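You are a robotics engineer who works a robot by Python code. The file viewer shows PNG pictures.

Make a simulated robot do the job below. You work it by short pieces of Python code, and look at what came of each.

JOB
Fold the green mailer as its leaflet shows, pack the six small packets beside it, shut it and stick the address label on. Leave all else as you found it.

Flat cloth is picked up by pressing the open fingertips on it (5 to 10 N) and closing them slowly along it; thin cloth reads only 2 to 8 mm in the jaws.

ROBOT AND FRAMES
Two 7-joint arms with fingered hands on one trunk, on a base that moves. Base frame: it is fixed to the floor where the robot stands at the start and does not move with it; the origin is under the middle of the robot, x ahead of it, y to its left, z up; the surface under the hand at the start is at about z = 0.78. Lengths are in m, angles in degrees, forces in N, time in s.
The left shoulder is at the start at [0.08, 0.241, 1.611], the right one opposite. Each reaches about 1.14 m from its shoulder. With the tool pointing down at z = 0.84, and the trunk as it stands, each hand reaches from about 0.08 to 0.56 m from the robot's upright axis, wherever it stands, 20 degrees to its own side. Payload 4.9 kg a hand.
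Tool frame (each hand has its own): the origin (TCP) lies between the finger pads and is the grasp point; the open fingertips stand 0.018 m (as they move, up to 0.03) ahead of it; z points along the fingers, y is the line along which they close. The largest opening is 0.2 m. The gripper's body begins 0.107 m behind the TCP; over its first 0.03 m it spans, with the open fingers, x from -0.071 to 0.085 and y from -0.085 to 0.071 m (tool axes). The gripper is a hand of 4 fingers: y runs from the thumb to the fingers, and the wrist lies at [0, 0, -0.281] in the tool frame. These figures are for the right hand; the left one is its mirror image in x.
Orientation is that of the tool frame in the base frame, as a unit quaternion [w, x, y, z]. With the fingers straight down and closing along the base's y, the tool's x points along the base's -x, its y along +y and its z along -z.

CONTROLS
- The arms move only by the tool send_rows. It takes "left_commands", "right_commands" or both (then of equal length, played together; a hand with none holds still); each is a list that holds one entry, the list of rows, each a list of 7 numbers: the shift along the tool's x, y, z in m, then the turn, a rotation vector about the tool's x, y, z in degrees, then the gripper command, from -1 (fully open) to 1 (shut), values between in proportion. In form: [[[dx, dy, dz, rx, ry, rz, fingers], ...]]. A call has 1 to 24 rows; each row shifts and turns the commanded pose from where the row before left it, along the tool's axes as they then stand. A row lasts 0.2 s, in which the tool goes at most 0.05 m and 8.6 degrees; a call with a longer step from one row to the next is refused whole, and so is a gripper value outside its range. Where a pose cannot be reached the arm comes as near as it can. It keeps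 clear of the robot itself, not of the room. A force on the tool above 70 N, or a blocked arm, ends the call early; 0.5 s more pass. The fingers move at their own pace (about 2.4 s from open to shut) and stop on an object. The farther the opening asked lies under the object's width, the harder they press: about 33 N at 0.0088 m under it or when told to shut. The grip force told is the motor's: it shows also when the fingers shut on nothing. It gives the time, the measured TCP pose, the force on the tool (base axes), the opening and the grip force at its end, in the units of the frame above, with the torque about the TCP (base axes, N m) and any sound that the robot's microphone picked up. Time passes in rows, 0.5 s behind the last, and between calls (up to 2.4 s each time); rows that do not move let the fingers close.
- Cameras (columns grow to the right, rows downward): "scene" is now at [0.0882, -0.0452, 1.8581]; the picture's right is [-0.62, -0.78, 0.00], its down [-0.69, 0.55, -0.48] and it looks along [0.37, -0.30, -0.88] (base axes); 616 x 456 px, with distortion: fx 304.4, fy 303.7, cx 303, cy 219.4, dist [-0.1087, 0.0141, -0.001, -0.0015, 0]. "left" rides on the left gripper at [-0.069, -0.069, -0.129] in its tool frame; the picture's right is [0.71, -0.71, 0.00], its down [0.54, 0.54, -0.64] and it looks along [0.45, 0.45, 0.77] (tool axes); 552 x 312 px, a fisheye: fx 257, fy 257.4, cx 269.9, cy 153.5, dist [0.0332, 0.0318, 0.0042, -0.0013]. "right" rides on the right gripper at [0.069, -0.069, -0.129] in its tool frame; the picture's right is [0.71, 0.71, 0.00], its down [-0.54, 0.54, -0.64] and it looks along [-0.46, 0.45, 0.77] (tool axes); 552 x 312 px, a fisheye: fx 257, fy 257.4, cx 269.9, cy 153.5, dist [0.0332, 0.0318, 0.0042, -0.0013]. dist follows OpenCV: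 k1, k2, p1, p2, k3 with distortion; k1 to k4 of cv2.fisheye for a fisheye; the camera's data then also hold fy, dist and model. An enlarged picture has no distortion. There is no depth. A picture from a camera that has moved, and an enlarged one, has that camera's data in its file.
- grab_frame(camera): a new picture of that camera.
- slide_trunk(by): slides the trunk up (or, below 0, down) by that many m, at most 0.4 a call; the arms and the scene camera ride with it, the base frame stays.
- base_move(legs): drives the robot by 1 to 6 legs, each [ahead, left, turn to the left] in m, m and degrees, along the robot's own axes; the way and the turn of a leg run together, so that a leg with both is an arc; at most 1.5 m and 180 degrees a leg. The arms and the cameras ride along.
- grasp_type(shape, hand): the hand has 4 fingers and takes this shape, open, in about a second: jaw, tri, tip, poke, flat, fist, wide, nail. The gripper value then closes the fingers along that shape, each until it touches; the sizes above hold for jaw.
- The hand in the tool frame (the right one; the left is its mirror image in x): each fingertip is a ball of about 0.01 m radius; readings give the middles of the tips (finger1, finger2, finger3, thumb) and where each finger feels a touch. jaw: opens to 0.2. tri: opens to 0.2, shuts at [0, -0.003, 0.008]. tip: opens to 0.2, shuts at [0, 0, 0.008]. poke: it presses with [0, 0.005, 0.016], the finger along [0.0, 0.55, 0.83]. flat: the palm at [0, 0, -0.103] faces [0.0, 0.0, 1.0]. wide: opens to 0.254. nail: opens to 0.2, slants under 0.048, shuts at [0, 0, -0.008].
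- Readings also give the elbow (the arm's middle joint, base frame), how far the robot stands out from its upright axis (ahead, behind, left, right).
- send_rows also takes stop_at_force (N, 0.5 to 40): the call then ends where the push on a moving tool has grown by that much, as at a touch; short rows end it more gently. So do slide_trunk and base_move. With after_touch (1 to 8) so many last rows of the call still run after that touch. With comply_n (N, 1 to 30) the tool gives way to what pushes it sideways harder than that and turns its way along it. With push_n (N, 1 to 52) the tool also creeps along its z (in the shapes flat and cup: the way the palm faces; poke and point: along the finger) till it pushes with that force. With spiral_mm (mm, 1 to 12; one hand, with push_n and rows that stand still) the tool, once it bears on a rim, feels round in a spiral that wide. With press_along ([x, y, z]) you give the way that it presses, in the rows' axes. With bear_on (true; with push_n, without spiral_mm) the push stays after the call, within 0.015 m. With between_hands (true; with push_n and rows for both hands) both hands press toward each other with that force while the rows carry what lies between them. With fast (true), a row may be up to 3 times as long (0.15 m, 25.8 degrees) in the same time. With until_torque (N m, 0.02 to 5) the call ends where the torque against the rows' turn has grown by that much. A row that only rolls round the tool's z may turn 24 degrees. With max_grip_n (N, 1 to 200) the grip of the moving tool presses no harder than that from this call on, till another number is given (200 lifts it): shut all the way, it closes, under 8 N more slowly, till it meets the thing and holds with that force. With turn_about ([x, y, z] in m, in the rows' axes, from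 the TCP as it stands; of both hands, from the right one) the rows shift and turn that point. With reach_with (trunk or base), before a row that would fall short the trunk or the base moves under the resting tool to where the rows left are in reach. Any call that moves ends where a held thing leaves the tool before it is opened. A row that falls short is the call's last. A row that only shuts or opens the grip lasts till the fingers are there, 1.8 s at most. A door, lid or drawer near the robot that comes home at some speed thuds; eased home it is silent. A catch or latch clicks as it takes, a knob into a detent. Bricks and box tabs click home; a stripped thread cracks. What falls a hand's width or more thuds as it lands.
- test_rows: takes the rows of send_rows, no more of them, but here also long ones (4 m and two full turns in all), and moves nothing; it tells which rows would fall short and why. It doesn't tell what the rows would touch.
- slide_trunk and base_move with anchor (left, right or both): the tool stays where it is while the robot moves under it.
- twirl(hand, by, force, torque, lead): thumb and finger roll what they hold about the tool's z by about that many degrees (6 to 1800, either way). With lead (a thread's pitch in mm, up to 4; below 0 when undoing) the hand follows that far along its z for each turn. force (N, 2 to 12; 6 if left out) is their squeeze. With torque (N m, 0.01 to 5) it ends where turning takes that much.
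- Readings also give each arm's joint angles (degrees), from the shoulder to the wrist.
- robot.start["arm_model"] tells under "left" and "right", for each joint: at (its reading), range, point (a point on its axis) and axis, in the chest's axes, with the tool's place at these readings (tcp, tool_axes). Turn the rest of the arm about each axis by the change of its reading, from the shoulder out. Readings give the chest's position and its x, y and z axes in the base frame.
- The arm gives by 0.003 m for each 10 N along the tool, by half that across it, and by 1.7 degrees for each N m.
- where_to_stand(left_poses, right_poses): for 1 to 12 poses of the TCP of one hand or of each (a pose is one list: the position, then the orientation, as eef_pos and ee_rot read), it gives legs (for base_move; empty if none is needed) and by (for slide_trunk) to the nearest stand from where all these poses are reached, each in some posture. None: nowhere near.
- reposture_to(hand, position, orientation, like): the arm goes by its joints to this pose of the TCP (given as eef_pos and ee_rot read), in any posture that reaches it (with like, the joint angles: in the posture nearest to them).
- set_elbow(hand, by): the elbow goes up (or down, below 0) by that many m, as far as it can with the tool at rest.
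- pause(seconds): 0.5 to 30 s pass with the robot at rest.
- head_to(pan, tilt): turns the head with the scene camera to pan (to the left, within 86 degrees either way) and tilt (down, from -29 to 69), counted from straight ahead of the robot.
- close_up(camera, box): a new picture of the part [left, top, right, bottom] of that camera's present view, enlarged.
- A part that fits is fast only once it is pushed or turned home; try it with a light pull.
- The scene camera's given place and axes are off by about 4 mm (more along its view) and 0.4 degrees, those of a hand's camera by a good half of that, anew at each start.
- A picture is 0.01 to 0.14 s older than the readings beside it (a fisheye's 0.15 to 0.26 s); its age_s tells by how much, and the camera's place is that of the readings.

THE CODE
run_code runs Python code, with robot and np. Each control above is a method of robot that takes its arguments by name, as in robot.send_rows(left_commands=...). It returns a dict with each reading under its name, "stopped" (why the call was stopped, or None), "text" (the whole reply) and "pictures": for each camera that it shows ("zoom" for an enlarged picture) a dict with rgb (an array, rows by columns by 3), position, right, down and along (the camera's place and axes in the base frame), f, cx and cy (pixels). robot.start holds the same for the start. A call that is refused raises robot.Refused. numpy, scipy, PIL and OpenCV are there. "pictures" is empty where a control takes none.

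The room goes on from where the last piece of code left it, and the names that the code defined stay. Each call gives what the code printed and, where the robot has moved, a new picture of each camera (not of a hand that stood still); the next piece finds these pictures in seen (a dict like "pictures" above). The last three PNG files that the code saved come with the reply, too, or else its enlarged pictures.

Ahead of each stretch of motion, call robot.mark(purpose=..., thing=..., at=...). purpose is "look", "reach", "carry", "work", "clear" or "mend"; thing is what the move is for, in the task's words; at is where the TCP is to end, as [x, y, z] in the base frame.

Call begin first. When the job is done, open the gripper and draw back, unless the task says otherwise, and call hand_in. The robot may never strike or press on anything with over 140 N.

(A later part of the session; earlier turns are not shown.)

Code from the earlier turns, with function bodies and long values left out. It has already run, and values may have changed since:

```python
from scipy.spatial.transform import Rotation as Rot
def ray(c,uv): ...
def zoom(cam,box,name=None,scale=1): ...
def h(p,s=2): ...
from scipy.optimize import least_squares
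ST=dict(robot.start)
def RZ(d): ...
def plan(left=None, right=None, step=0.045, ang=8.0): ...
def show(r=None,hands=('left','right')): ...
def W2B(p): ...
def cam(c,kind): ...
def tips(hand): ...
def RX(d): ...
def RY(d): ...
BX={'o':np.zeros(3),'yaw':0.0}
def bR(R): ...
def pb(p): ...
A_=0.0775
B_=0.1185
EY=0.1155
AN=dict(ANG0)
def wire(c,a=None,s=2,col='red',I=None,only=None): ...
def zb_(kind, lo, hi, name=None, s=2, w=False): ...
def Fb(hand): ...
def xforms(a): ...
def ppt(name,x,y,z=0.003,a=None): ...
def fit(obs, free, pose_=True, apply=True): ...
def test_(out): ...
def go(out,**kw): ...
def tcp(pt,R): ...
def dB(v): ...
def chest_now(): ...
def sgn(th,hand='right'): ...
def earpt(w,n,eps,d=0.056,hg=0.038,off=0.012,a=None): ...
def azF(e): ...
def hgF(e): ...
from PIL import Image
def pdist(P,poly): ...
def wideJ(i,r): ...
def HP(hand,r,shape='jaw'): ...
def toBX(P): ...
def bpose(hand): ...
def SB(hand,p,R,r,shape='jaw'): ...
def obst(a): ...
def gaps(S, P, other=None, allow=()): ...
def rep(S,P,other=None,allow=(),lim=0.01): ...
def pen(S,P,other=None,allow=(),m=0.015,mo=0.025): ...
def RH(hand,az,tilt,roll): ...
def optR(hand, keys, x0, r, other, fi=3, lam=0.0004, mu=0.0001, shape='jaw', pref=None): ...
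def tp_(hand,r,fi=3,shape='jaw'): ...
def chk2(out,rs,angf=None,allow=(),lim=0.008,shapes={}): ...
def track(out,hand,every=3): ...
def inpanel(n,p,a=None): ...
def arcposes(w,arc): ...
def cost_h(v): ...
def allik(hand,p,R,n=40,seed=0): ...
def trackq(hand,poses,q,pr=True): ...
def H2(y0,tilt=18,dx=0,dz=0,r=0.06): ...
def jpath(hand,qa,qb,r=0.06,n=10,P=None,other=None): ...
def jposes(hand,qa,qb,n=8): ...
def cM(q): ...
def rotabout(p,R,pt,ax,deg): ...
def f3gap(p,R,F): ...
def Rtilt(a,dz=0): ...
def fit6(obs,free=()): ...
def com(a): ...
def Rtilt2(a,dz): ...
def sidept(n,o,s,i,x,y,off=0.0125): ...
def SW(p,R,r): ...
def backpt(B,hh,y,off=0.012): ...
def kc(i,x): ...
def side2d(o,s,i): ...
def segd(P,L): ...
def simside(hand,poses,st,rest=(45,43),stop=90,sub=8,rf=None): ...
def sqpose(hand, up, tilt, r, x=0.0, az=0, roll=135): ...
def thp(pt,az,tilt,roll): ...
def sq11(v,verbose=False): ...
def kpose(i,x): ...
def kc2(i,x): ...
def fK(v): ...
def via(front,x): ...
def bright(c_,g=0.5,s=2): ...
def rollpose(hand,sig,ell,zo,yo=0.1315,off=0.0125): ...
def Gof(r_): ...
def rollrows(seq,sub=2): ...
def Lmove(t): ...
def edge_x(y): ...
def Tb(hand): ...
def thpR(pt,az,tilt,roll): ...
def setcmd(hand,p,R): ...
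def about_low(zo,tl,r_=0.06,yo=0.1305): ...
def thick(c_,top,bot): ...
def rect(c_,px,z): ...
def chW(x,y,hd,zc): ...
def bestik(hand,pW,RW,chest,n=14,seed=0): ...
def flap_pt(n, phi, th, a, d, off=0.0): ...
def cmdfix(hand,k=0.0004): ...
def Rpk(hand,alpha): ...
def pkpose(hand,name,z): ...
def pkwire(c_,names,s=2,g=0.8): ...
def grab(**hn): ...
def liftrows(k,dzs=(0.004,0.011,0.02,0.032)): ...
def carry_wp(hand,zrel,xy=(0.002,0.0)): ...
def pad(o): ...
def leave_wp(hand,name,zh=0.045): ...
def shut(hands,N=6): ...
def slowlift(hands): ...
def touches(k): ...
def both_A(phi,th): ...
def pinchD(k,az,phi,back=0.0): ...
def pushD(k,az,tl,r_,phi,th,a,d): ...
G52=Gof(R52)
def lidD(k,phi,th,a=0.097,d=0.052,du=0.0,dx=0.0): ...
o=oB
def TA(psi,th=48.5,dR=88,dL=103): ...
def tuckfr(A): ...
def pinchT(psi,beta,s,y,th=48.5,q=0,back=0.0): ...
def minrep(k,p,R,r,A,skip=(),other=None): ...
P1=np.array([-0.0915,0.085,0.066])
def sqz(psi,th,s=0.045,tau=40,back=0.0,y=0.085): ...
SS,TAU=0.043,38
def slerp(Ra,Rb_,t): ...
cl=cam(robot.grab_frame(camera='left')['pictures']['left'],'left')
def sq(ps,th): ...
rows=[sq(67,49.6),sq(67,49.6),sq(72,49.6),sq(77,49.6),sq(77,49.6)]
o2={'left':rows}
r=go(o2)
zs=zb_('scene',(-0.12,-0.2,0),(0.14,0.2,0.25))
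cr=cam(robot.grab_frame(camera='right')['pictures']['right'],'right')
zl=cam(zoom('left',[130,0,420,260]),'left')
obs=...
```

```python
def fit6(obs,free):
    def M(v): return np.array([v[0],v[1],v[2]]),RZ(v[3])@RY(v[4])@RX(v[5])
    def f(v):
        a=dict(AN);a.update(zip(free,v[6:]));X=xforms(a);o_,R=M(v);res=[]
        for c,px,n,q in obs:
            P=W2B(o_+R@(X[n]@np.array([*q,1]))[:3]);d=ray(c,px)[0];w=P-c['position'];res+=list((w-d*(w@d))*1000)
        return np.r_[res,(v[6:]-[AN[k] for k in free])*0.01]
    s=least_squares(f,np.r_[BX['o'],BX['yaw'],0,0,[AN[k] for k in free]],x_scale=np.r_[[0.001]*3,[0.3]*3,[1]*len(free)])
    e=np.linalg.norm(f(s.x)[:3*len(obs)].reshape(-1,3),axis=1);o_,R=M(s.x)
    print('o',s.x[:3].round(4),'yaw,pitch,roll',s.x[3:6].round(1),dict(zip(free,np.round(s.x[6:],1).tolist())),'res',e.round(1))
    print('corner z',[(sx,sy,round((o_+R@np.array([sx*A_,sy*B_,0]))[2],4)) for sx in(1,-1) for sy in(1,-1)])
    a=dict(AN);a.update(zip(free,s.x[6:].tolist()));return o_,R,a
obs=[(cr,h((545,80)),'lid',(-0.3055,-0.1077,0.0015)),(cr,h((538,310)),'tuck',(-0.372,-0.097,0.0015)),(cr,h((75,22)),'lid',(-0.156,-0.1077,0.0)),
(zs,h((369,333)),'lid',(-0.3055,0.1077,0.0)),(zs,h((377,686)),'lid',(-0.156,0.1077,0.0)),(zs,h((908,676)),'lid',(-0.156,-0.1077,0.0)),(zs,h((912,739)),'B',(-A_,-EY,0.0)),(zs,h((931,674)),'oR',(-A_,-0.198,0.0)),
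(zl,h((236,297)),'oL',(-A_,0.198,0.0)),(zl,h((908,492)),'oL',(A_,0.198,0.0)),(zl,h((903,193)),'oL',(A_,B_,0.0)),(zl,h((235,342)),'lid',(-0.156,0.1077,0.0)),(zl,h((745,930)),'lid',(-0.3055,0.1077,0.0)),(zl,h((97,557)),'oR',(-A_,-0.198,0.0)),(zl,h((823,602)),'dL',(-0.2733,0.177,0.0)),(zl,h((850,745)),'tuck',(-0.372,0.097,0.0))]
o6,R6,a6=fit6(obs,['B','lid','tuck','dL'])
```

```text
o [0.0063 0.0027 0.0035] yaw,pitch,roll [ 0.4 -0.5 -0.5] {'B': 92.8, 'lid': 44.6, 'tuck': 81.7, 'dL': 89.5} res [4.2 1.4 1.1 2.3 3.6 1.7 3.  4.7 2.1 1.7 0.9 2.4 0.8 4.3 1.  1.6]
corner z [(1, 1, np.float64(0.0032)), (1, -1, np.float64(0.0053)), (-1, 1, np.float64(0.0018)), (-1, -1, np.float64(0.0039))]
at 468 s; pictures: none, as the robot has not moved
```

```python
BX['o']=np.array([0.009,0.003,0.0]);BX['yaw']=0.0;AN.update(B=90.0);AN.update(TA(81,46.5,91,89))
P1[0]=-0.0905
for k in ('left','right'): print(k,pb(tips(k)).round(4).tolist())
p,R,r_=sqz(81,46.5,SS,TAU);print('model f3,f1',(p+R@tp_('left',r_,2)).round(4),(p+R@tp_('left',r_,0)).round(4),r_)
def pressR(th,a=0.115,y=-0.06,off=0.0,lean=0.45,tilt=32):
    A=TA(100,th);X=xforms(A)['lid'];P_=(X@np.array([-0.156-a,y,-0.0105-off,1]))[:3]
    R=RY(-(90-th)*lean)@RH('right',0,tilt,90);S=HP('right',0.012);T=np.array([tp_('right',0.012,i) for i in range(4)])@R.T;n=-X[:3,2]
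    return P_-T[np.argmin(T@n)],R
for th in (47,60,75,90):
    p,R=pressR(th);pl,Rl,rl=sqz(108,min(th,68),SS,TAU)
    print(th,rep(SB('right',p,R,0.012),obst(TA(105,th,91,91)),SB('left',pl,Rl,rl),lim=0.03))
print(np.degrees(Rot.from_matrix(bpose('right')[1].T@pressR(47)[1]).magnitude()))
trackq('right',[tcp(*pressR(t)) for t in (47,60,75,90)],np.array(ST['right_joint angles'],float));
```

```text
left [[-0.0988, 0.0898, 0.0639], [-0.0428, 0.012, 0.1634], [0.0747, 0.0856, 0.1618], [0.0196, 0.1639, 0.0582]]
right [[0.076, -0.0851, 0.1603], [0.087, -0.0793, 0.153], [0.0768, -0.079, 0.1408], [0.0666, -0.0847, 0.148]]
model f3,f1 [0.0723 0.085  0.1662] [-0.0905  0.085   0.066 ] 0.09562277014284319
47 {'lid': (-1, 'th'), 'tuck': (9, 'f3'), 'dR': (14, 'th')}
60 {'lid': (-1, 'th'), 'tuck': (11, 'f3'), 'dR': (14, 'th')}
75 {'lid': (-1, 'th'), 'tuck': (14, 'f3'), 'dR': (15, 'th')}
90 {'F': (24, 'f3'), 'lid': (-1, 'th'), 'tuck': (16, 'f3'), 'eFR': (21, 'th'), 'oR': (16, 'th'), 'sR': (15, 'th'), 'iR': (15, 'th'), 'dR': (15, 'th')}
112.86779100896466
[  83.   44. -121.  138.   40.  -70.  -36.] 0.0 0.0 el [-0.31 -0.54  0.32]
[  78.   43. -116.  132.   47.  -72.  -37.] 0.0 0.0 el [-0.29 -0.53  0.31]
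[  74.   42. -111.  125.   54.  -73.  -39.] 0.0 0.0 el [-0.26 -0.52  0.31]
[  69.   41. -108.  117.   60.  -75.  -41.] 0.0 0.0 el [-0.25 -0.5   0.31]
at 468 s; pictures: none, as the robot has not moved
```

```python
def pressR(th,a=0.115,y=-0.06,off=0.0,lean=0.45,tilt=35,roll=180):
    A=TA(100,th);X=xforms(A)['lid'];P_=(X@np.array([-0.156-a,y,-0.0105-off,1]))[:3]
    R=RY(-(90-th)*lean)@RH('right',0,tilt,roll);T=np.array([tp_('right',0.012,i) for i in range(4)])@R.T;n=-X[:3,2]
    return P_-T[np.argmin(T@n)],R
for th in (47,60,75,90):
    p,R=pressR(th);pl,Rl,rl=sqz(108,min(th,68),SS,TAU)
    print(th,rep(SB('right',p,R,0.012),obst(TA(105,th,91,91)),SB('left',pl,Rl,rl),lim=0.03))
print(np.degrees(Rot.from_matrix(bpose('right')[1].T@pressR(47)[1]).magnitude()))
trackq('right',[tcp(*pressR(t)) for t in (47,60,75,90)],np.array(ST['right_joint angles'],float));
# later side grip and slide
Rg=RH('right',0,35,180)
trackq('right',[(W2B(np.array(x)),bR(Rg)) for x in ((0.0,-0.075,0.065),(0.0,-0.25,0.065),(0.12,-0.38,0.065))],np.array(ST['right_joint angles'],float));
```

```text
47 {'lid': (-1, 'f1'), 'tuck': (9, 'th'), 'dR': (11, 'f1')}
60 {'lid': (-1, 'f1'), 'tuck': (12, 'th'), 'dR': (12, 'f1')}
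75 {'lid': (-1, 'f1'), 'tuck': (15, 'th'), 'dR': (12, 'f1')}
90 {'F': (24, 'th'), 'lid': (-1, 'f1'), 'tuck': (16, 'th'), 'eFR': (18, 'f1'), 'oR': (13, 'f1'), 'sR': (13, 'f1'), 'iR': (13, 'f1'), 'dR': (13, 'f1')}
177.93986987748568
[  34.  101. -147.  137.  164.   32.  160.] 2.1 1.4 el [-0.   -0.48  0.71]
[  32.  102. -147.  131.  164.   22.  166.] 2.1 1.3 el [ 0.01 -0.47  0.71]
[  30.  101. -147.  124.  164.   12.  171.] 2.0 1.1 el [ 0.01 -0.46  0.7 ]
[  31.   97. -147.  116.  164.    3.  172.] 4.7 2.1 el [ 0.02 -0.46  0.67]
[  68.   60. -125.  118.   66.  -48. -125.] 0.0 0.0 el [-0.21 -0.58  0.41]
[  85.   67. -125.  114.   86.  -51. -155.] 0.0 0.0 el [-0.31 -0.65  0.45]
[  81.   56. -102.   90.   90.  -73. -172.] 4.9 1.7 el [-0.29 -0.61  0.4 ]
at 468 s; pictures: none, as the robot has not moved
```

```python
for roll in (0,20,45):
  print('roll',roll,np.degrees(Rot.from_matrix(bpose('right')[1].T@pressR(47,roll=roll)[1]).magnitude()))
  for th in (47,68,90):
    p,R=pressR(th,roll=roll);pl,Rl,rl=sqz(108,min(th,68),SS,TAU)
    print(th,rep(SB('right',p,R,0.012),obst(TA(105,th,91,91)),SB('left',pl,Rl,rl),lim=0.02))
  trackq('right',[tcp(*pressR(t,roll=roll)) for t in (47,68,90)],np.array(ST['right_joint angles'],float));
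for roll in (0,90):
  Rg=RH('right',0,35,roll)
  trackq('right',[(W2B(np.array(x)),bR(Rg)) for x in ((0.0,-0.075,0.065),(0.0,-0.25,0.065),(0.12,-0.38,0.065))],np.array([69,41,-108,117,60,-75,0.]));
```

```text
roll 0 71.45626278039853
47 {'lid': (-1, 'f3'), 'tuck': (9, 'f2'), 'dR': (11, 'f3')}
68 {'lid': (-1, 'f3'), 'tuck': (13, 'f2'), 'dR': (12, 'f3')}
90 {'lid': (-1, 'f3'), 'tuck': (16, 'f2'), 'eFR': (18, 'f3'), 'oR': (13, 'f3'), 'sR': (13, 'f3'), 'iR': (13, 'f3'), 'dR': (13, 'f3')}
[  98.   33. -125.  137.   43.  -77.   39.] 0.0 0.0 el [-0.38 -0.47  0.26]
[  90.   28. -114.  127.   49.  -84.   37.] 0.0 0.0 el [-0.34 -0.44  0.25]
[  80.   25. -104.  117.   54.  -88.   37.] 0.0 0.0 el [-0.31 -0.42  0.24]
roll 20 74.43556846206229
47 {'lid': (-1, 'f3'), 'tuck': (15, 'f2'), 'dR': (9, 'f3')}
68 {'lid': (-1, 'f3'), 'tuck': (19, 'f2'), 'dR': (11, 'f3')}
90 {'lid': (-1, 'f3'), 'eFR': (19, 'f3'), 'oR': (15, 'f3'), 'sR': (14, 'f3'), 'iR': (14, 'f3'), 'dR': (14, 'f3')}
[  96.   35. -125.  138.   43.  -74.   21.] 0.0 0.0 el [-0.37 -0.49  0.27]
[  88.   31. -114.  128.   50.  -81.   20.] 0.0 0.0 el [-0.34 -0.46  0.26]
[  79.   28. -106.  117.   56.  -85.   19.] 0.0 0.0 el [-0.31 -0.44  0.25]
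roll 45 84.00373157273383
47 {'lid': (-1, 'f3'), 'tuck': (8, 'f3'), 'dR': (9, 'f3')}
68 {'lid': (-1, 'f3'), 'tuck': (15, 'f3'), 'dR': (14, 'f3')}
90 {'lid': (-1, 'f3'), 'sR': (20, 'th'), 'iR': (20, 'th'), 'dR': (19, 'f3')}
[  93.   39. -125.  138.   43.  -71.   -1.] 0.0 0.0 el [-0.37 -0.51  0.29]
[  85.   35. -115.  128.   52.  -77.   -2.] 0.0 0.0 el [-0.33 -0.49  0.28]
[  78.   33. -108.  118.   59.  -80.   -3.] 0.0 0.0 el [-0.3  -0.47  0.27]
[  88.   35. -119.  118.   58.  -75.   38.] 0.0 0.0 el [-0.34 -0.49  0.27]
[ 100.   45. -115.  114.   73.  -77.   20.] 0.0 0.0 el [-0.4  -0.55  0.32]
[ 82.  51. -97.  88.  86. -79.   5.] 0.0 0.0 el [-0.3  -0.58  0.36]
[  75.   50. -122.  118.   64.  -59.  -42.] 0.0 0.0 el [-0.27 -0.56  0.35]
[  91.   59. -121.  114.   81.  -61.  -66.] 0.0 0.0 el [-0.35 -0.62  0.4 ]
[  80.   60. -106.   88.   96.  -69.  -85.] 0.0 0.0 el [-0.28 -0.62  0.42]
at 468 s; pictures: none, as the robot has not moved
```

```python
SS=0.046
def pressR(th,a=0.115,y=-0.06,off=0.0,lean=0.35,tilt=35,roll=0):
    A=TA(100,th);X=xforms(A)['lid'];P_=(X@np.array([-0.156-a,y,-0.0105-off,1]))[:3]
    R=RY(-(90-th)*lean)@RH('right',0,tilt,roll);T=np.array([tp_('right',0.012,i) for i in range(4)])@R.T;n=-X[:3,2]
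    return P_-T[np.argmin(T@n)],R
for k in ('left','right'): setcmd(k,*o[k][-1][:2])
p0,R0=bpose('right');p1,R1=pressR(47,off=0.012);zt=R0[:,2]
oR=plan(right=[(*tcp(p0-zt*0.012,R0),0.76,0.012),(*tcp(p0-zt*0.042,R0),0.76,0.016),(*tcp(np.array([0.06,-0.135,0.205]),slerp(R0,R1,0.45)),0.9,0.025),(*tcp(p1+[0.0,-0.012,0.015],slerp(R0,R1,0.92)),0.96,0.025),(*tcp(p1,R1),0.96,0.025)])['right']
c0=o['right'][-1]
oR=[c0,c0,(*c0[:2],0.8),(*c0[:2],0.78)]+oR
rl=sq(81,46.5)
o2={'left':[rl]*len(oR),'right':oR};print(len(oR),rl[2])
chk2({'right':oR},{'left':0.096,'right':lambda i:0.0155 if i<2 else (0.022 if i<9 else 0.015)},lim=0.009)
print(test_(o2)['text'][:100])
```

```text
17 -0.7233544653758228
0 [('right', {'F': (4, 'f3'), 'tuck': (-3, 'f3'), 'eFR': (5, 'f3'), 'oR': (7, 'f3'), 'dR': (-2, 'th')})]
1 [('right', {'F': (4, 'f3'), 'tuck': (-3, 'f3'), 'eFR': (5, 'f3'), 'oR': (7, 'f3'), 'dR': (-2, 'th')})]
2 [('right', {'F': (3, 'f3'), 'tuck': (1, 'f3'), 'eFR': (4, 'f3'), 'oR': (7, 'f3'), 'dR': (-5, 'th')})]
3 [('right', {'F': (3, 'f3'), 'tuck': (1, 'f3'), 'eFR': (4, 'f3'), 'oR': (7, 'f3'), 'dR': (-5, 'th')})]
4 [('right', {'F': (7, 'f3'), 'tuck': (2, 'f1'), 'eFR': (7, 'f3'), 'oR': (8, 'f3'), 'dR': (0, 'th')})]
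5 [('right', {'tuck': (6, 'f1'), 'dR': (6, 'th')})]
11 [('right', {'lid': (4, 'th'), 'tuck': (7, 'th')})]
12 [('right', {'lid': (-7, 'f3'), 'tuck': (-5, 'f3'), 'dR': (0, 'f3')})]
13 [('right', {'lid': (-2, 'f3'), 'tuck': (-1, 'f3'), 'dR': (0, 'f3')})]
14 [('right', {'lid': (8, 'f3')})]
16 [('right', {'lid': (8, 'f3')})]
every row is in reach
left fingertips at the last pose, as now bent (base frame): [[0.735, -0.756, 0
at 468 s; pictures: scene
```

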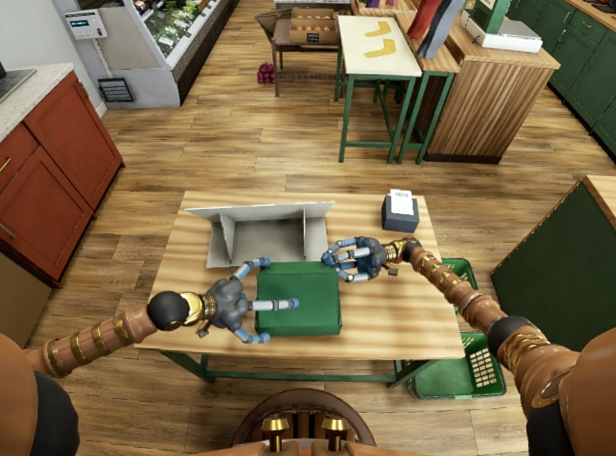

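```python
oR=plan(right=[(*tcp(p0-zt*0.012,R0),0.8,0.012),(*tcp(p0-zt*0.042,R0),0.8,0.016),(*tcp(np.array([0.035,-0.138,0.20]),slerp(R0,R1,0.5)),0.9,0.025),(*tcp(p1+[-0.006,-0.028,0.026],slerp(R0,R1,0.88)),0.96,0.025),(*tcp(p1,R1),0.96,0.022)])['right']
oR=[c0,c0,(*c0[:2],0.85),(*c0[:2],0.83)]+oR
o2={'left':[rl]*len(oR),'right':oR};print(len(oR),rl[2])
chk2({'right':oR},{'left':0.096,'right':lambda i:0.0155 if i<2 else (0.02 if i<9 else 0.015)},lim=0.009)
```

```text
18 -0.7233544653758228
0 [('right', {'F': (4, 'f3'), 'tuck': (-3, 'f3'), 'eFR': (5, 'f3'), 'oR': (7, 'f3'), 'dR': (-2, 'th')})]
1 [('right', {'F': (4, 'f3'), 'tuck': (-3, 'f3'), 'eFR': (5, 'f3'), 'oR': (7, 'f3'), 'dR': (-2, 'th')})]
2 [('right', {'F': (4, 'f3'), 'tuck': (0, 'f3'), 'eFR': (4, 'f3'), 'oR': (7, 'f3'), 'dR': (-4, 'th')})]
3 [('right', {'F': (4, 'f3'), 'tuck': (0, 'f3'), 'eFR': (4, 'f3'), 'oR': (7, 'f3'), 'dR': (-4, 'th')})]
4 [('right', {'F': (7, 'f3'), 'tuck': (1, 'f3'), 'eFR': (8, 'f3'), 'oR': (9, 'f3'), 'dR': (1, 'th')})]
5 [('right', {'tuck': (5, 'f1'), 'dR': (8, 'th')})]
12 [('right', {'lid': (5, 'f3'), 'dR': (6, 'f3')})]
13 [('right', {'lid': (7, 'f3'), 'dR': (7, 'f3')})]
17 [('right', {'lid': (8, 'f3')})]
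at 468 s; pictures: none, as the robot has not moved
```

```python
robot.mark(purpose='reach',thing='lid of the green mailer',at=list(map(float,oR[-1][0])))
r=go(o2);o=o2
for k in ('left','right'): print(k,pb(tips(k)).round(4).tolist(),Fb(k),Tb(k))
zs=zb_('scene',(-0.12,-0.2,0),(0.14,0.2,0.25))
wire(zs).save('a.png')
zl=cam(zoom('left',[130,0,420,260]),'left');wire(zl).save('b.png')
```

```text
left err mm [ 1.4 -0.6  0.2] deg 0.57
right err mm [-1.4 -0.2 -0.6] deg 0.35
left p [ 0.6581 -0.7321  0.9008] F [-0.8, -0.6, 2.8] T [-0.02, -0.02, 0.03] w 0.1724 0.1 q [95.1, 57.5, -139.3, 133.7, 31.5, -37.5, -41.8] el [0.8123, -1.3277, 1.163]
right p [ 0.7088 -0.5972  0.9684] F [0.5, -0.5, -0.5] T [-0.05, -0.05, 0.0] w 0.0052 0.1 q [71.2, 61.1, -121.0, 138.1, 46.1, -55.6, 69.0] el [1.108, -0.1607, 1.1956]
  > left_touch: [[-0.0899, -0.0022, 0.0132], -, [0.088, -0.0019, 0.0101], -]
left [[-0.0924, 0.0845, 0.0653], [-0.039, 0.0094, 0.1654], [0.0722, 0.0856, 0.1637], [0.0204, 0.1612, 0.0658]] [0.5341 0.8454 2.8   ] [0.0116 0.0258 0.03  ]
right [[-0.0119, -0.0387, 0.1888], [0.0021, -0.0488, 0.1846], [-0.0087, -0.0581, 0.1759], [-0.0231, -0.0484, 0.1774]] [-0.6452  0.2893 -0.5   ] [0.0289 0.0645 0.    ]
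at 472 s; pictures: scene, right, left, a.png, b.png
```

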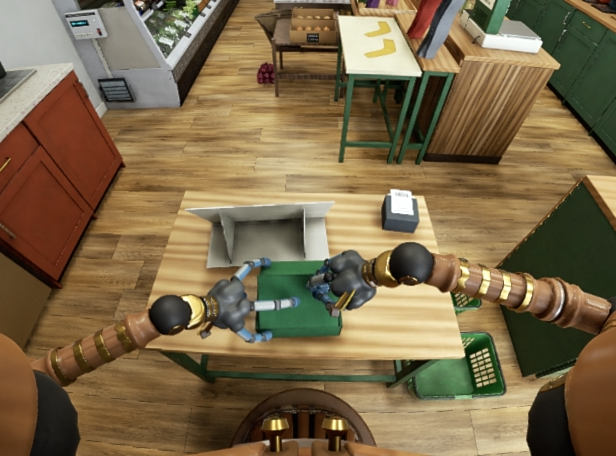

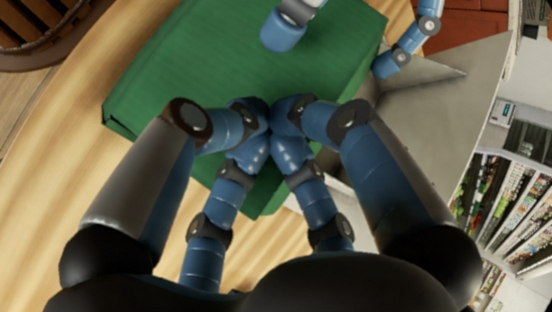

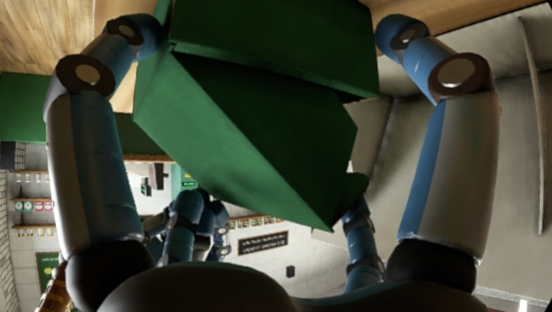

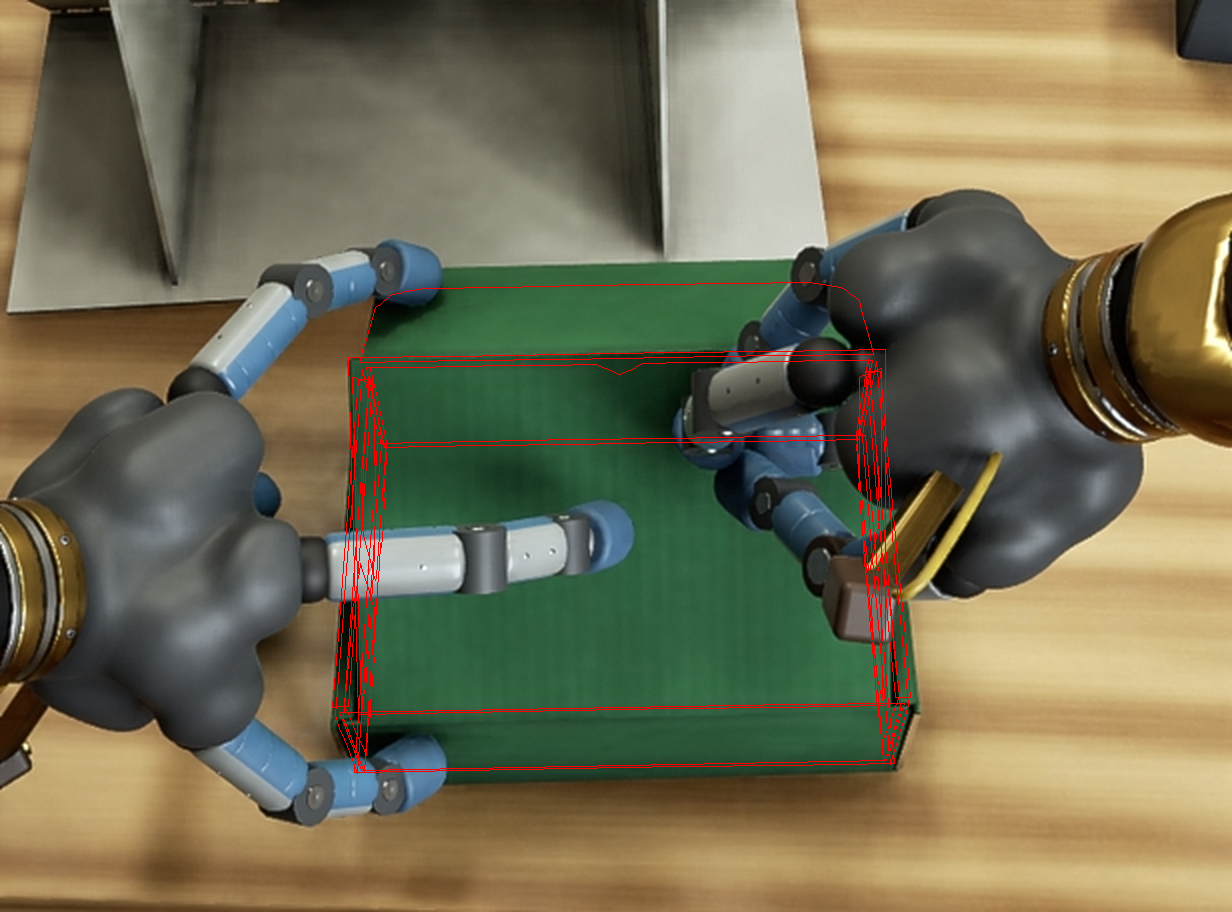

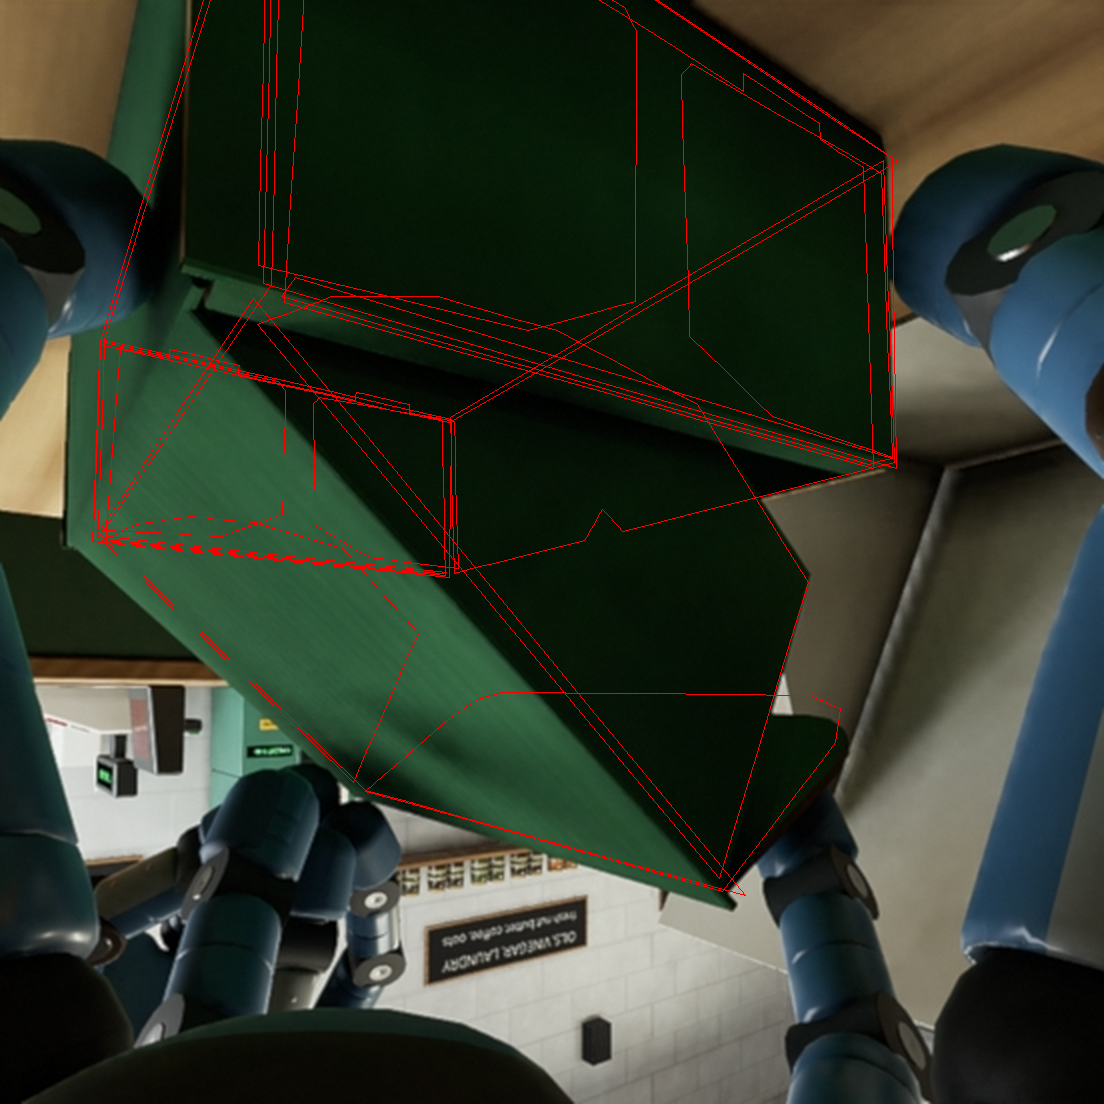

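```python
for k in ('left','right'): setcmd(k,*o[k][-1][:2])
seq=[(87,47),(93,47.5),(99,48),(105,49),(111,50),(111,50)]
o2={'left':[sq(a,b) for a,b in seq],'right':[(*tcp(*pressR(b,off=f)),0.96) for (a,b),f in zip(seq,(0.011,0.010,0.008,0.006,0.004,0.004))]}
print([round(x[2],3) for x in o2['left']])
robot.mark(purpose='work',thing='tuck flap of the green mailer',at=list(map(float,o2['left'][-1][0])))
r=go(o2);o=o2
for k in ('left','right'): print(k,pb(tips(k)).round(4).tolist(),Fb(k),Tb(k))
zs=zb_('scene',(-0.12,-0.2,0),(0.14,0.2,0.25))
A=TA(108,50,91,89)
wire(zs,A).save('a.png')
zl=cam(zoom('left',[130,0,420,260]),'left');wire(zl,A).save('b.png')
```

```text
[-0.681, -0.637, -0.591, -0.542, -0.492, -0.492]
left err mm [ 1.  -1.  -0.5] deg 0.65
right err mm [-0.6 -0.7  1.1] deg 0.6
left p [ 0.6625 -0.7343  0.8865] F [-1.4, 1.1, 1.2] T [0.02, 0.0, -0.03] w 0.1537 0.1 q [91.3, 58.4, -137.4, 132.0, 37.4, -39.5, -40.1] el [0.7871, -1.3216, 1.1702]
right p [ 0.7    -0.5941  0.9603] F [0.9, 0.1, 1.8] T [0.02, 0.01, 0.0] w 0.0049 0.0 q [70.4, 60.9, -120.8, 136.0, 47.2, -54.7, 67.9] el [1.1004, -0.1605, 1.197]
  > left_touch: [-, -, [0.0842, -0.0002, 0.0076], -]
  > right_touch: [-, [-0.0025, 0.0135, 0.0116], -, -]
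left [[-0.0916, 0.086, 0.0644], [-0.0364, 0.0183, 0.1475], [0.0681, 0.0867, 0.1405], [0.0076, 0.152, 0.0533]] [ 1.6998 -0.5298  1.2   ] [-0.0187 -0.0071 -0.03  ]
right [[-0.0026, -0.0384, 0.1807], [0.0106, -0.0486, 0.1781], [0.0005, -0.0579, 0.1678], [-0.0139, -0.0482, 0.1694]] [-0.8055 -0.4137  1.8   ] [-0.0151 -0.0165  0.    ]
at 475 s; pictures: scene, right, left, a.png, b.png
```

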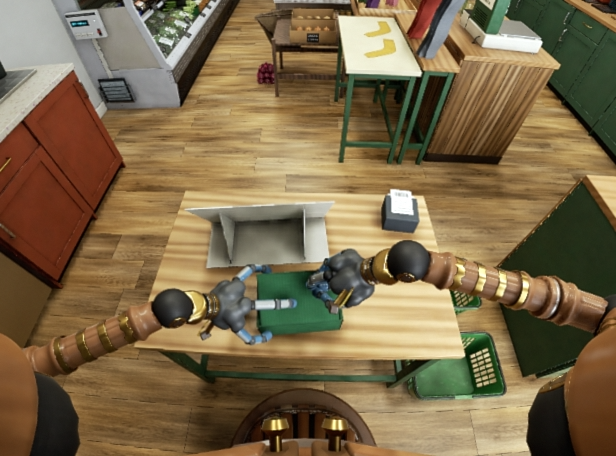

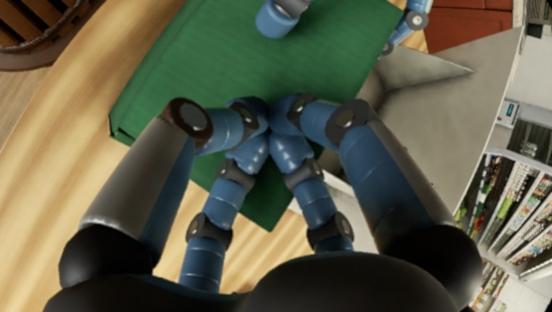

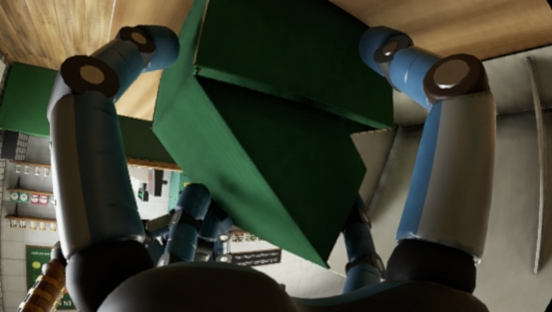

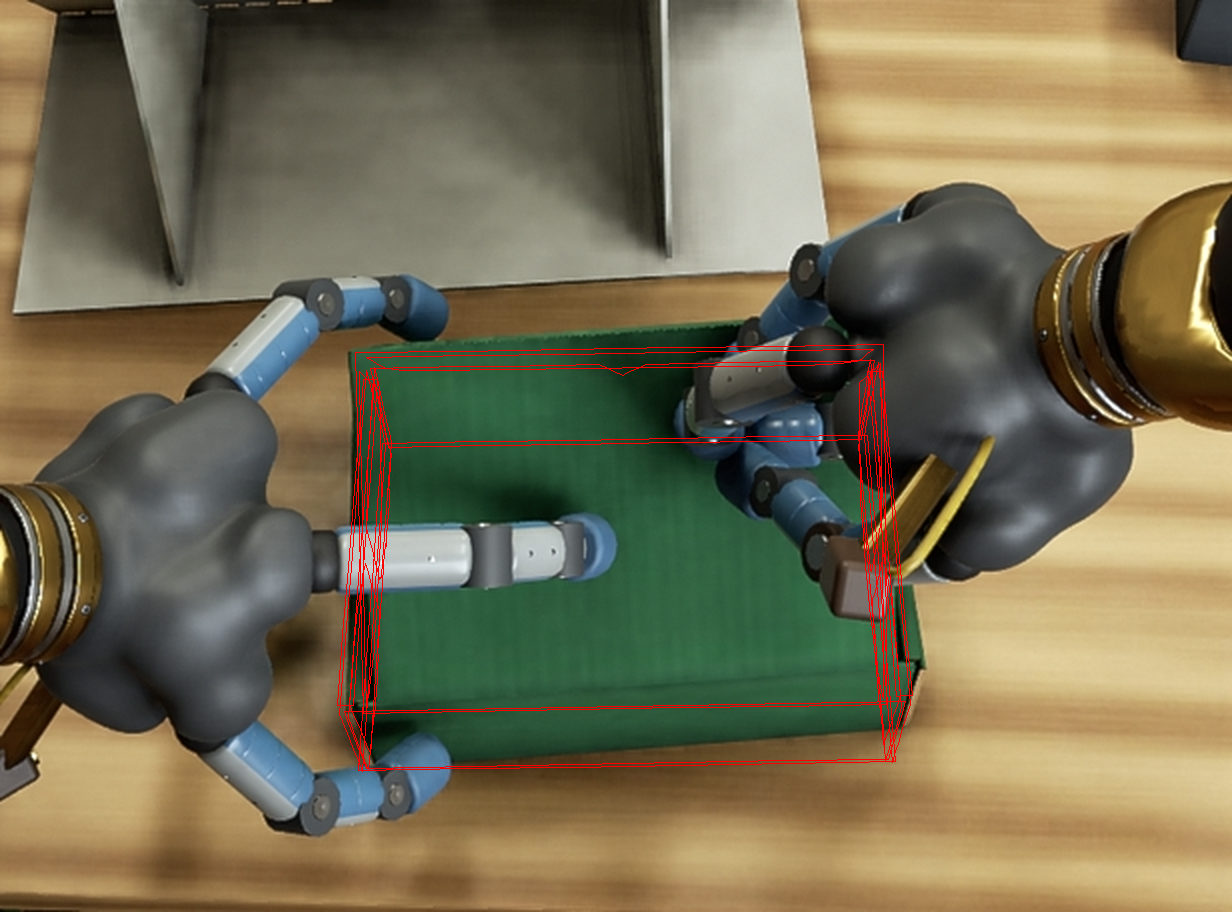

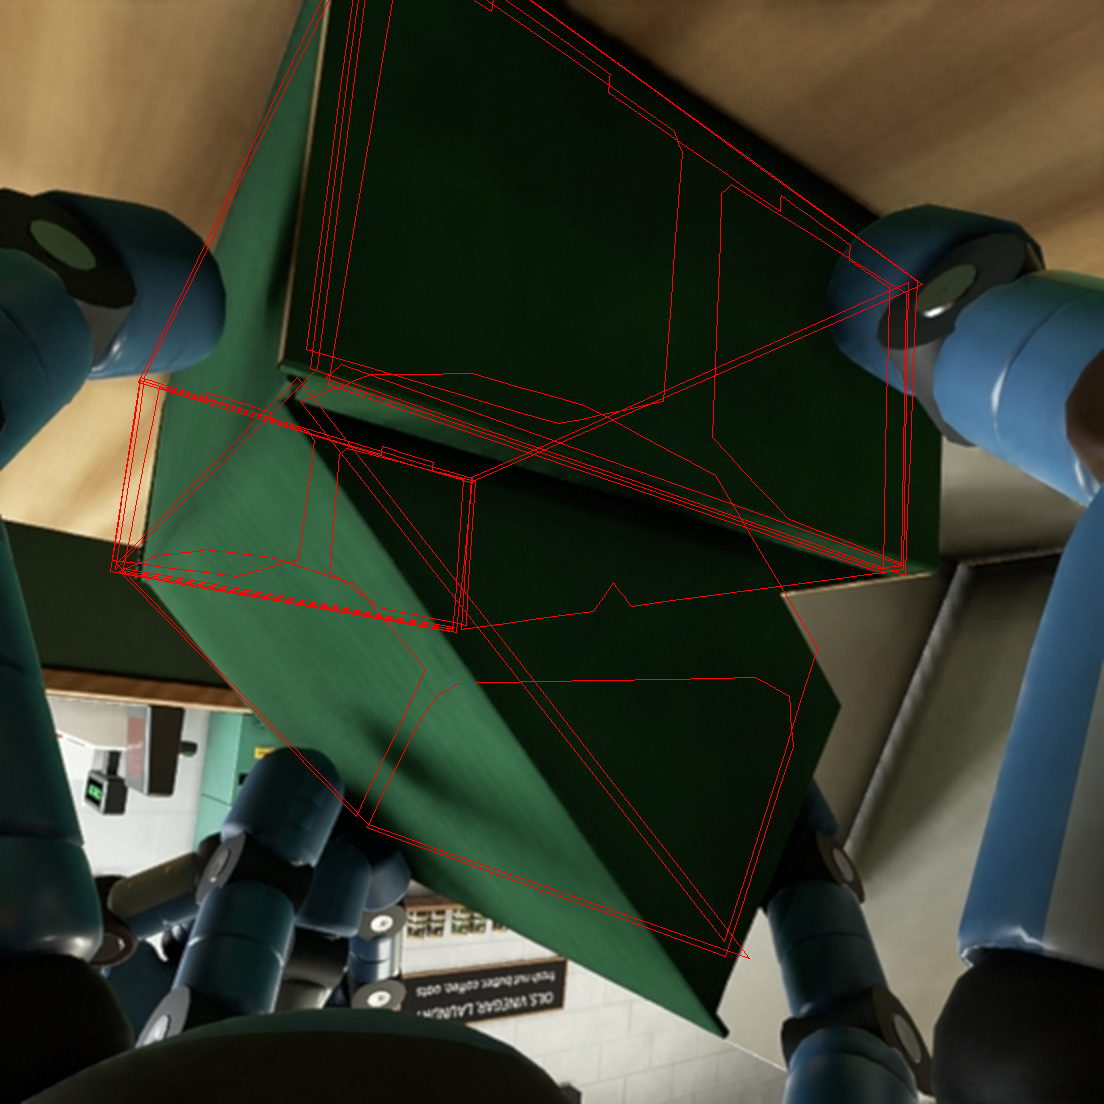

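```python
AN.update(TA(108,44,91,89))
zr=cam(zoom('right',[90,0,430,260]),'right')
obs=[(zs,h((349,352)),'lid',(-0.3055,0.1077,0.0)),(zs,h((375,701)),'lid',(-0.156,0.1077,0.0)),(zs,h((900,660)),'lid',(-0.156,-0.1077,0.0)),(zs,h((907,724)),'B',(-A_,-EY,0.0)),(zs,h((924,660)),'oR',(-A_,-0.198,0.0)),
(zl,h((283,362)),'oL',(-A_,0.198,0.0)),(zl,h((938,570)),'oL',(A_,0.198,0.0)),(zl,h((280,405)),'lid',(-0.156,0.1077,0.0)),(zl,h((727,1036)),'lid',(-0.3055,0.1077,0.0)),(zl,h((143,577)),'lid',(-0.156,-0.1077,0.0)),(zl,h((841,706)),'dL',(-0.2733,0.177,0.0))]
o6,R6,a6=fit6(obs,['B','lid','dL'])
fit(obs,['B','lid','dL'])
wire(zr).save('a.png')
bright(zl['rgb']) if False else None
I=Image.fromarray((255*(zl['rgb']/255.)**0.5).astype(np.uint8)).resize((1104,1104),Image.LANCZOS);I.save('b.png')
for k in ('left','right'): print(k,pb(tips(k)).round(4).tolist())
```

```text
o [0.0168 0.0013 0.0016] yaw,pitch,roll [ 3.8  0.1 -0.5] {'B': 91.5, 'lid': 42.8, 'dL': 87.6} res [2.6 3.1 1.4 3.1 2.1 3.7 1.6 1.6 1.4 5.3 0.5]
corner z [(1, 1, np.float64(0.0003)), (1, -1, np.float64(0.0026)), (-1, 1, np.float64(0.0006)), (-1, -1, np.float64(0.0028))]
pose [0.0174 0.002  3.9239] {'B': 91.5, 'lid': 42.7, 'dL': 87.4} res mm [2.6 3.3 1.6 3.8 2.1 3.5 1.3 1.7 2.3 5.5 0.6]
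left [[-0.0937, 0.0936, 0.0644], [-0.0434, 0.0223, 0.1475], [0.0656, 0.0834, 0.1405], [0.0097, 0.1526, 0.0533]]
right [[-0.0135, -0.0366, 0.1807], [-0.001, -0.0477, 0.1781], [-0.0118, -0.0563, 0.1678], [-0.0254, -0.0456, 0.1694]]
at 475 s; pictures: a.png, b.png
```

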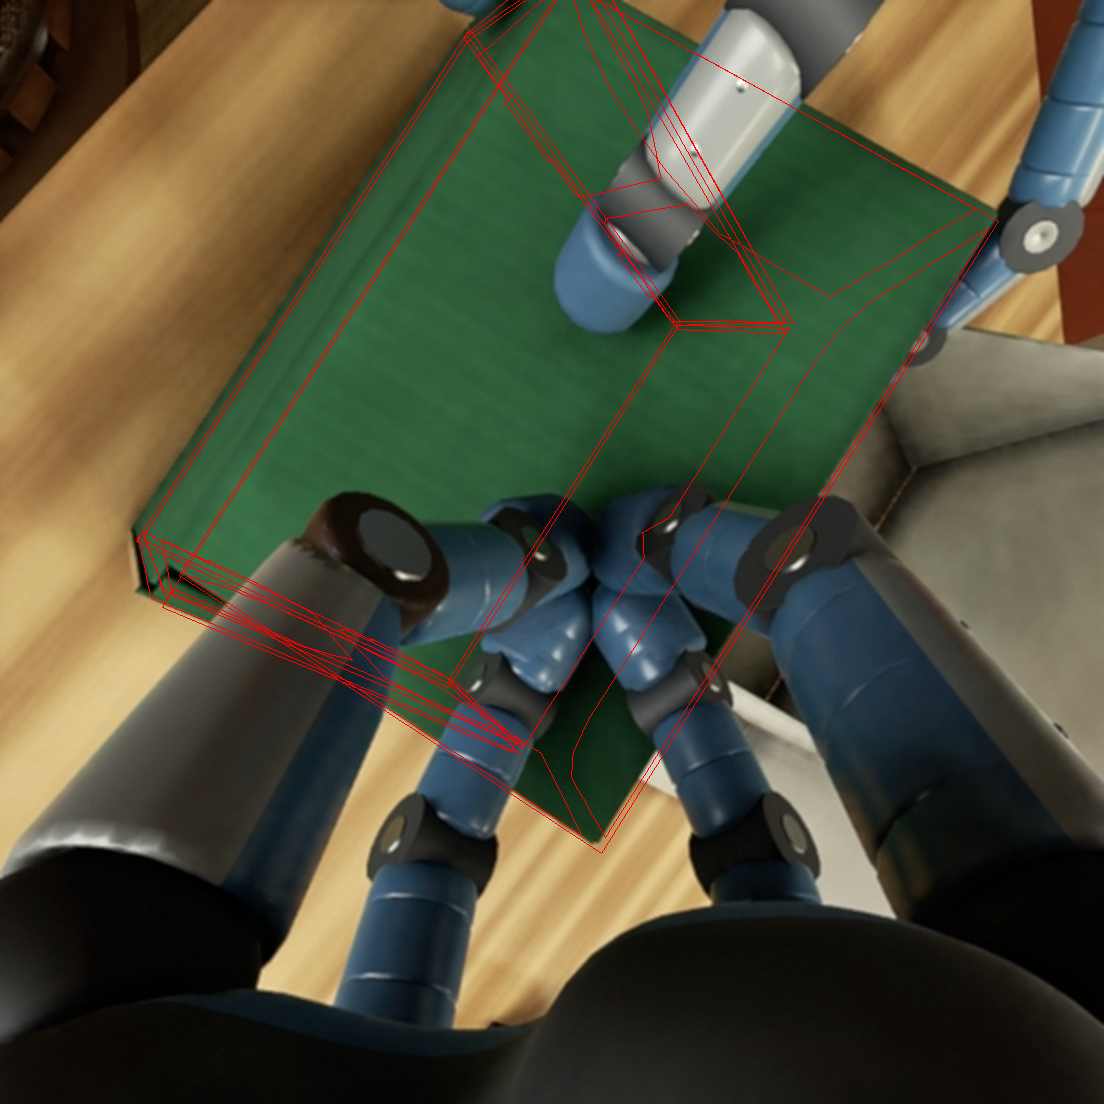

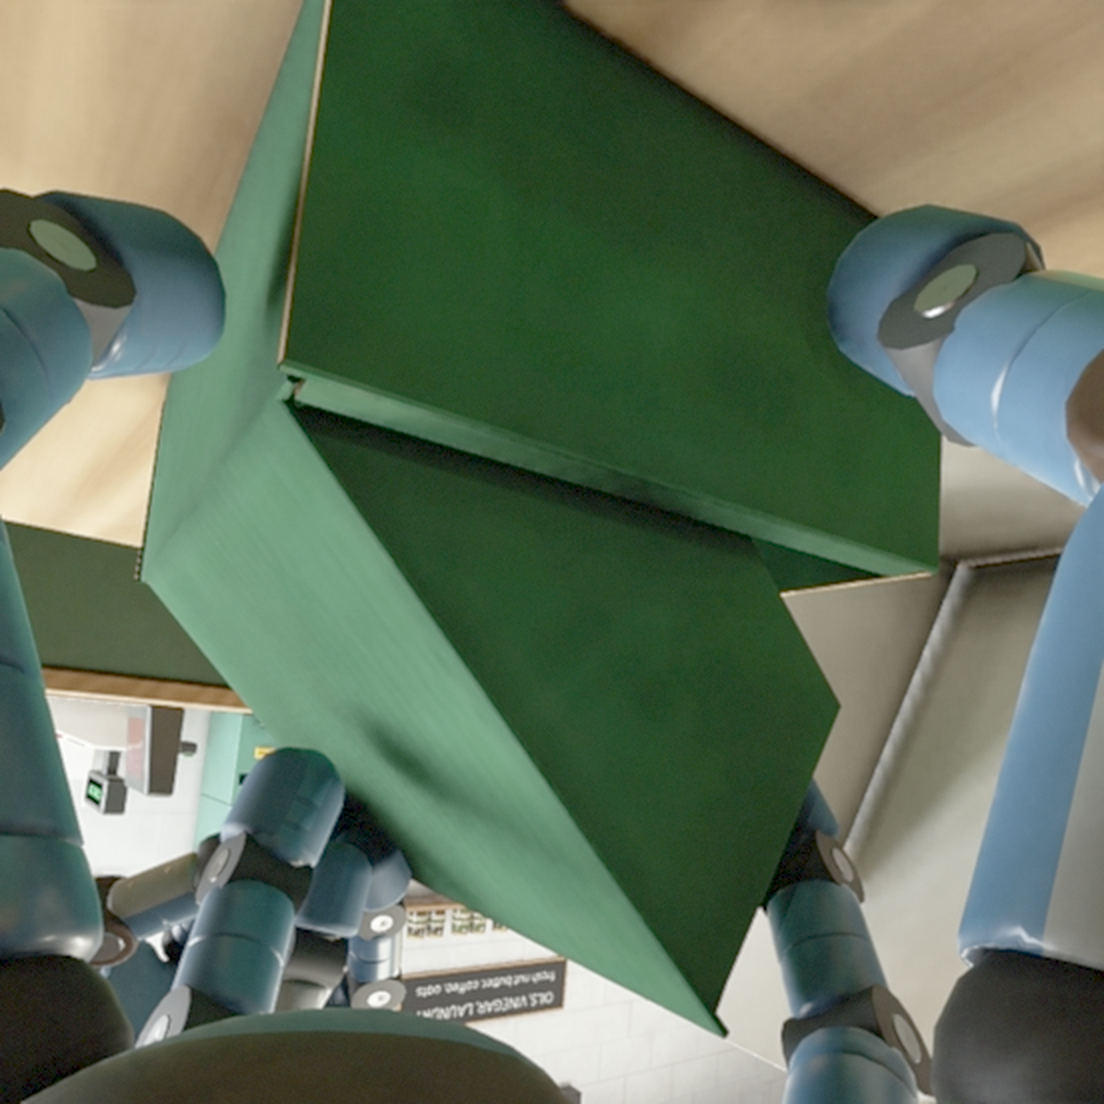

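```python
th0=AN['lid']+AN['B']-90;print(th0)
pL,RL=bpose('left');print('tool tips',((pb(tips('left'))-pL)@RL).round(4).tolist())
X=xforms(AN)['lid'];Xi=np.linalg.inv(X)
print('R tips in lid frame',[(Xi@np.r_[t,1])[:3].round(4).tolist() for t in pb(tips('right'))])
pR,RR=bpose('right');print(rep(SB('right',pR,RR,0.012),obst(AN),lim=0.006))
Hh,u,n=tuckfr(TA(109,th0));d=pb(tips('left'))[2]-Hh;print('f3 s,n',d@u,d@n)
SS=0.056;P1[0]=-0.0905;P1[2]=0.0644
for ps,th in((109,th0),(110,54),(110,60),(110,63),(110,65)):
    p,R,r_=sqz(ps,th,SS,TAU,y=0.088);pr,Rr=pressR(th,a=0.128,y=-0.03)
    print(ps,round(th,1),p.round(4),round(r_,4),rep(SB('left',p,R,r_),obst(TA(ps,th,91,89)),SB('right',pr,Rr,0.012),lim=0.015),ppt('tuck',-0.3778,0,0.0,TA(ps,th)).round(4))
print(pL,np.degrees(Rot.from_matrix(RL.T@sqz(109,th0,SS,TAU)[1]).as_rotvec()))
```

```text
44.189929507081075
tool tips [[-0.0849, -0.0009, 0.0083], [-0.0001, 0.0848, 0.008], [0.092, 0.0001, 0.0065], [0.0006, -0.0846, 0.0094]]
R tips in lid frame [[-0.2714, -0.0366, -0.0244], [-0.2782, -0.0477, -0.0135], [-0.2633, -0.0563, -0.014], [-0.255, -0.0456, -0.0249]]
{'lid': (1, 'f2')}
f3 s,n 0.05824515288915654 0.011847252134767599
109 44.2 [-0.0157  0.0929  0.1091] 0.0869 {'B': (2, 'f1'), 'lid': (8, 'f1'), 'tuck': (-1, 'f3'), 'eBL': (14, 'f1'), 'oL': (14, 'f1'), 'sL': (14, 'f1'), 'iL': (14, 'f1'), 'dL': (7, 'f3')} [0.0627 0.     0.1233]
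110 54 [-0.011   0.0929  0.0969] 0.0857 {'B': (2, 'f1'), 'lid': (7, 'f1'), 'tuck': (-1, 'f3'), 'eBL': (13, 'f1'), 'oL': (12, 'f1'), 'sL': (13, 'f1'), 'iL': (13, 'f1'), 'dL': (6, 'f3')} [0.0669 0.     0.0988]
110 60 [-0.0088  0.0929  0.0892] 0.0851 {'F': (10, 'f3'), 'B': (2, 'f1'), 'lid': (6, 'f2'), 'tuck': (-1, 'f3'), 'eBL': (11, 'f1'), 'oL': (11, 'f1'), 'sL': (11, 'f1'), 'iL': (11, 'f1'), 'dL': (6, 'f3')} [0.0681 0.     0.0838]
110 63 [-0.0081  0.0929  0.0853] 0.0848 {'F': (2, 'f3'), 'B': (2, 'f1'), 'lid': (5, 'f2'), 'tuck': (-1, 'f3'), 'eBL': (11, 'f1'), 'oL': (10, 'f1'), 'sL': (10, 'f1'), 'iL': (10, 'f1'), 'dL': (6, 'f3')} [0.0681 0.     0.0763]
110 65 [-0.0077  0.0929  0.0826] 0.0846 {'F': (-3, 'f3'), 'B': (2, 'f1'), 'lid': (5, 'f2'), 'tuck': (-1, 'f3'), 'eBL': (10, 'f1'), 'oL': (10, 'f1'), 'sL': (10, 'f1'), 'iL': (10, 'f1'), 'dL': (6, 'f3'), 'table': (13, 'th')} [0.0679 0.     0.0713]
[-0.0196  0.093   0.1065] [ 1.1106  3.5754 -1.5301]
at 475 s; pictures: none, as the robot has not moved
```

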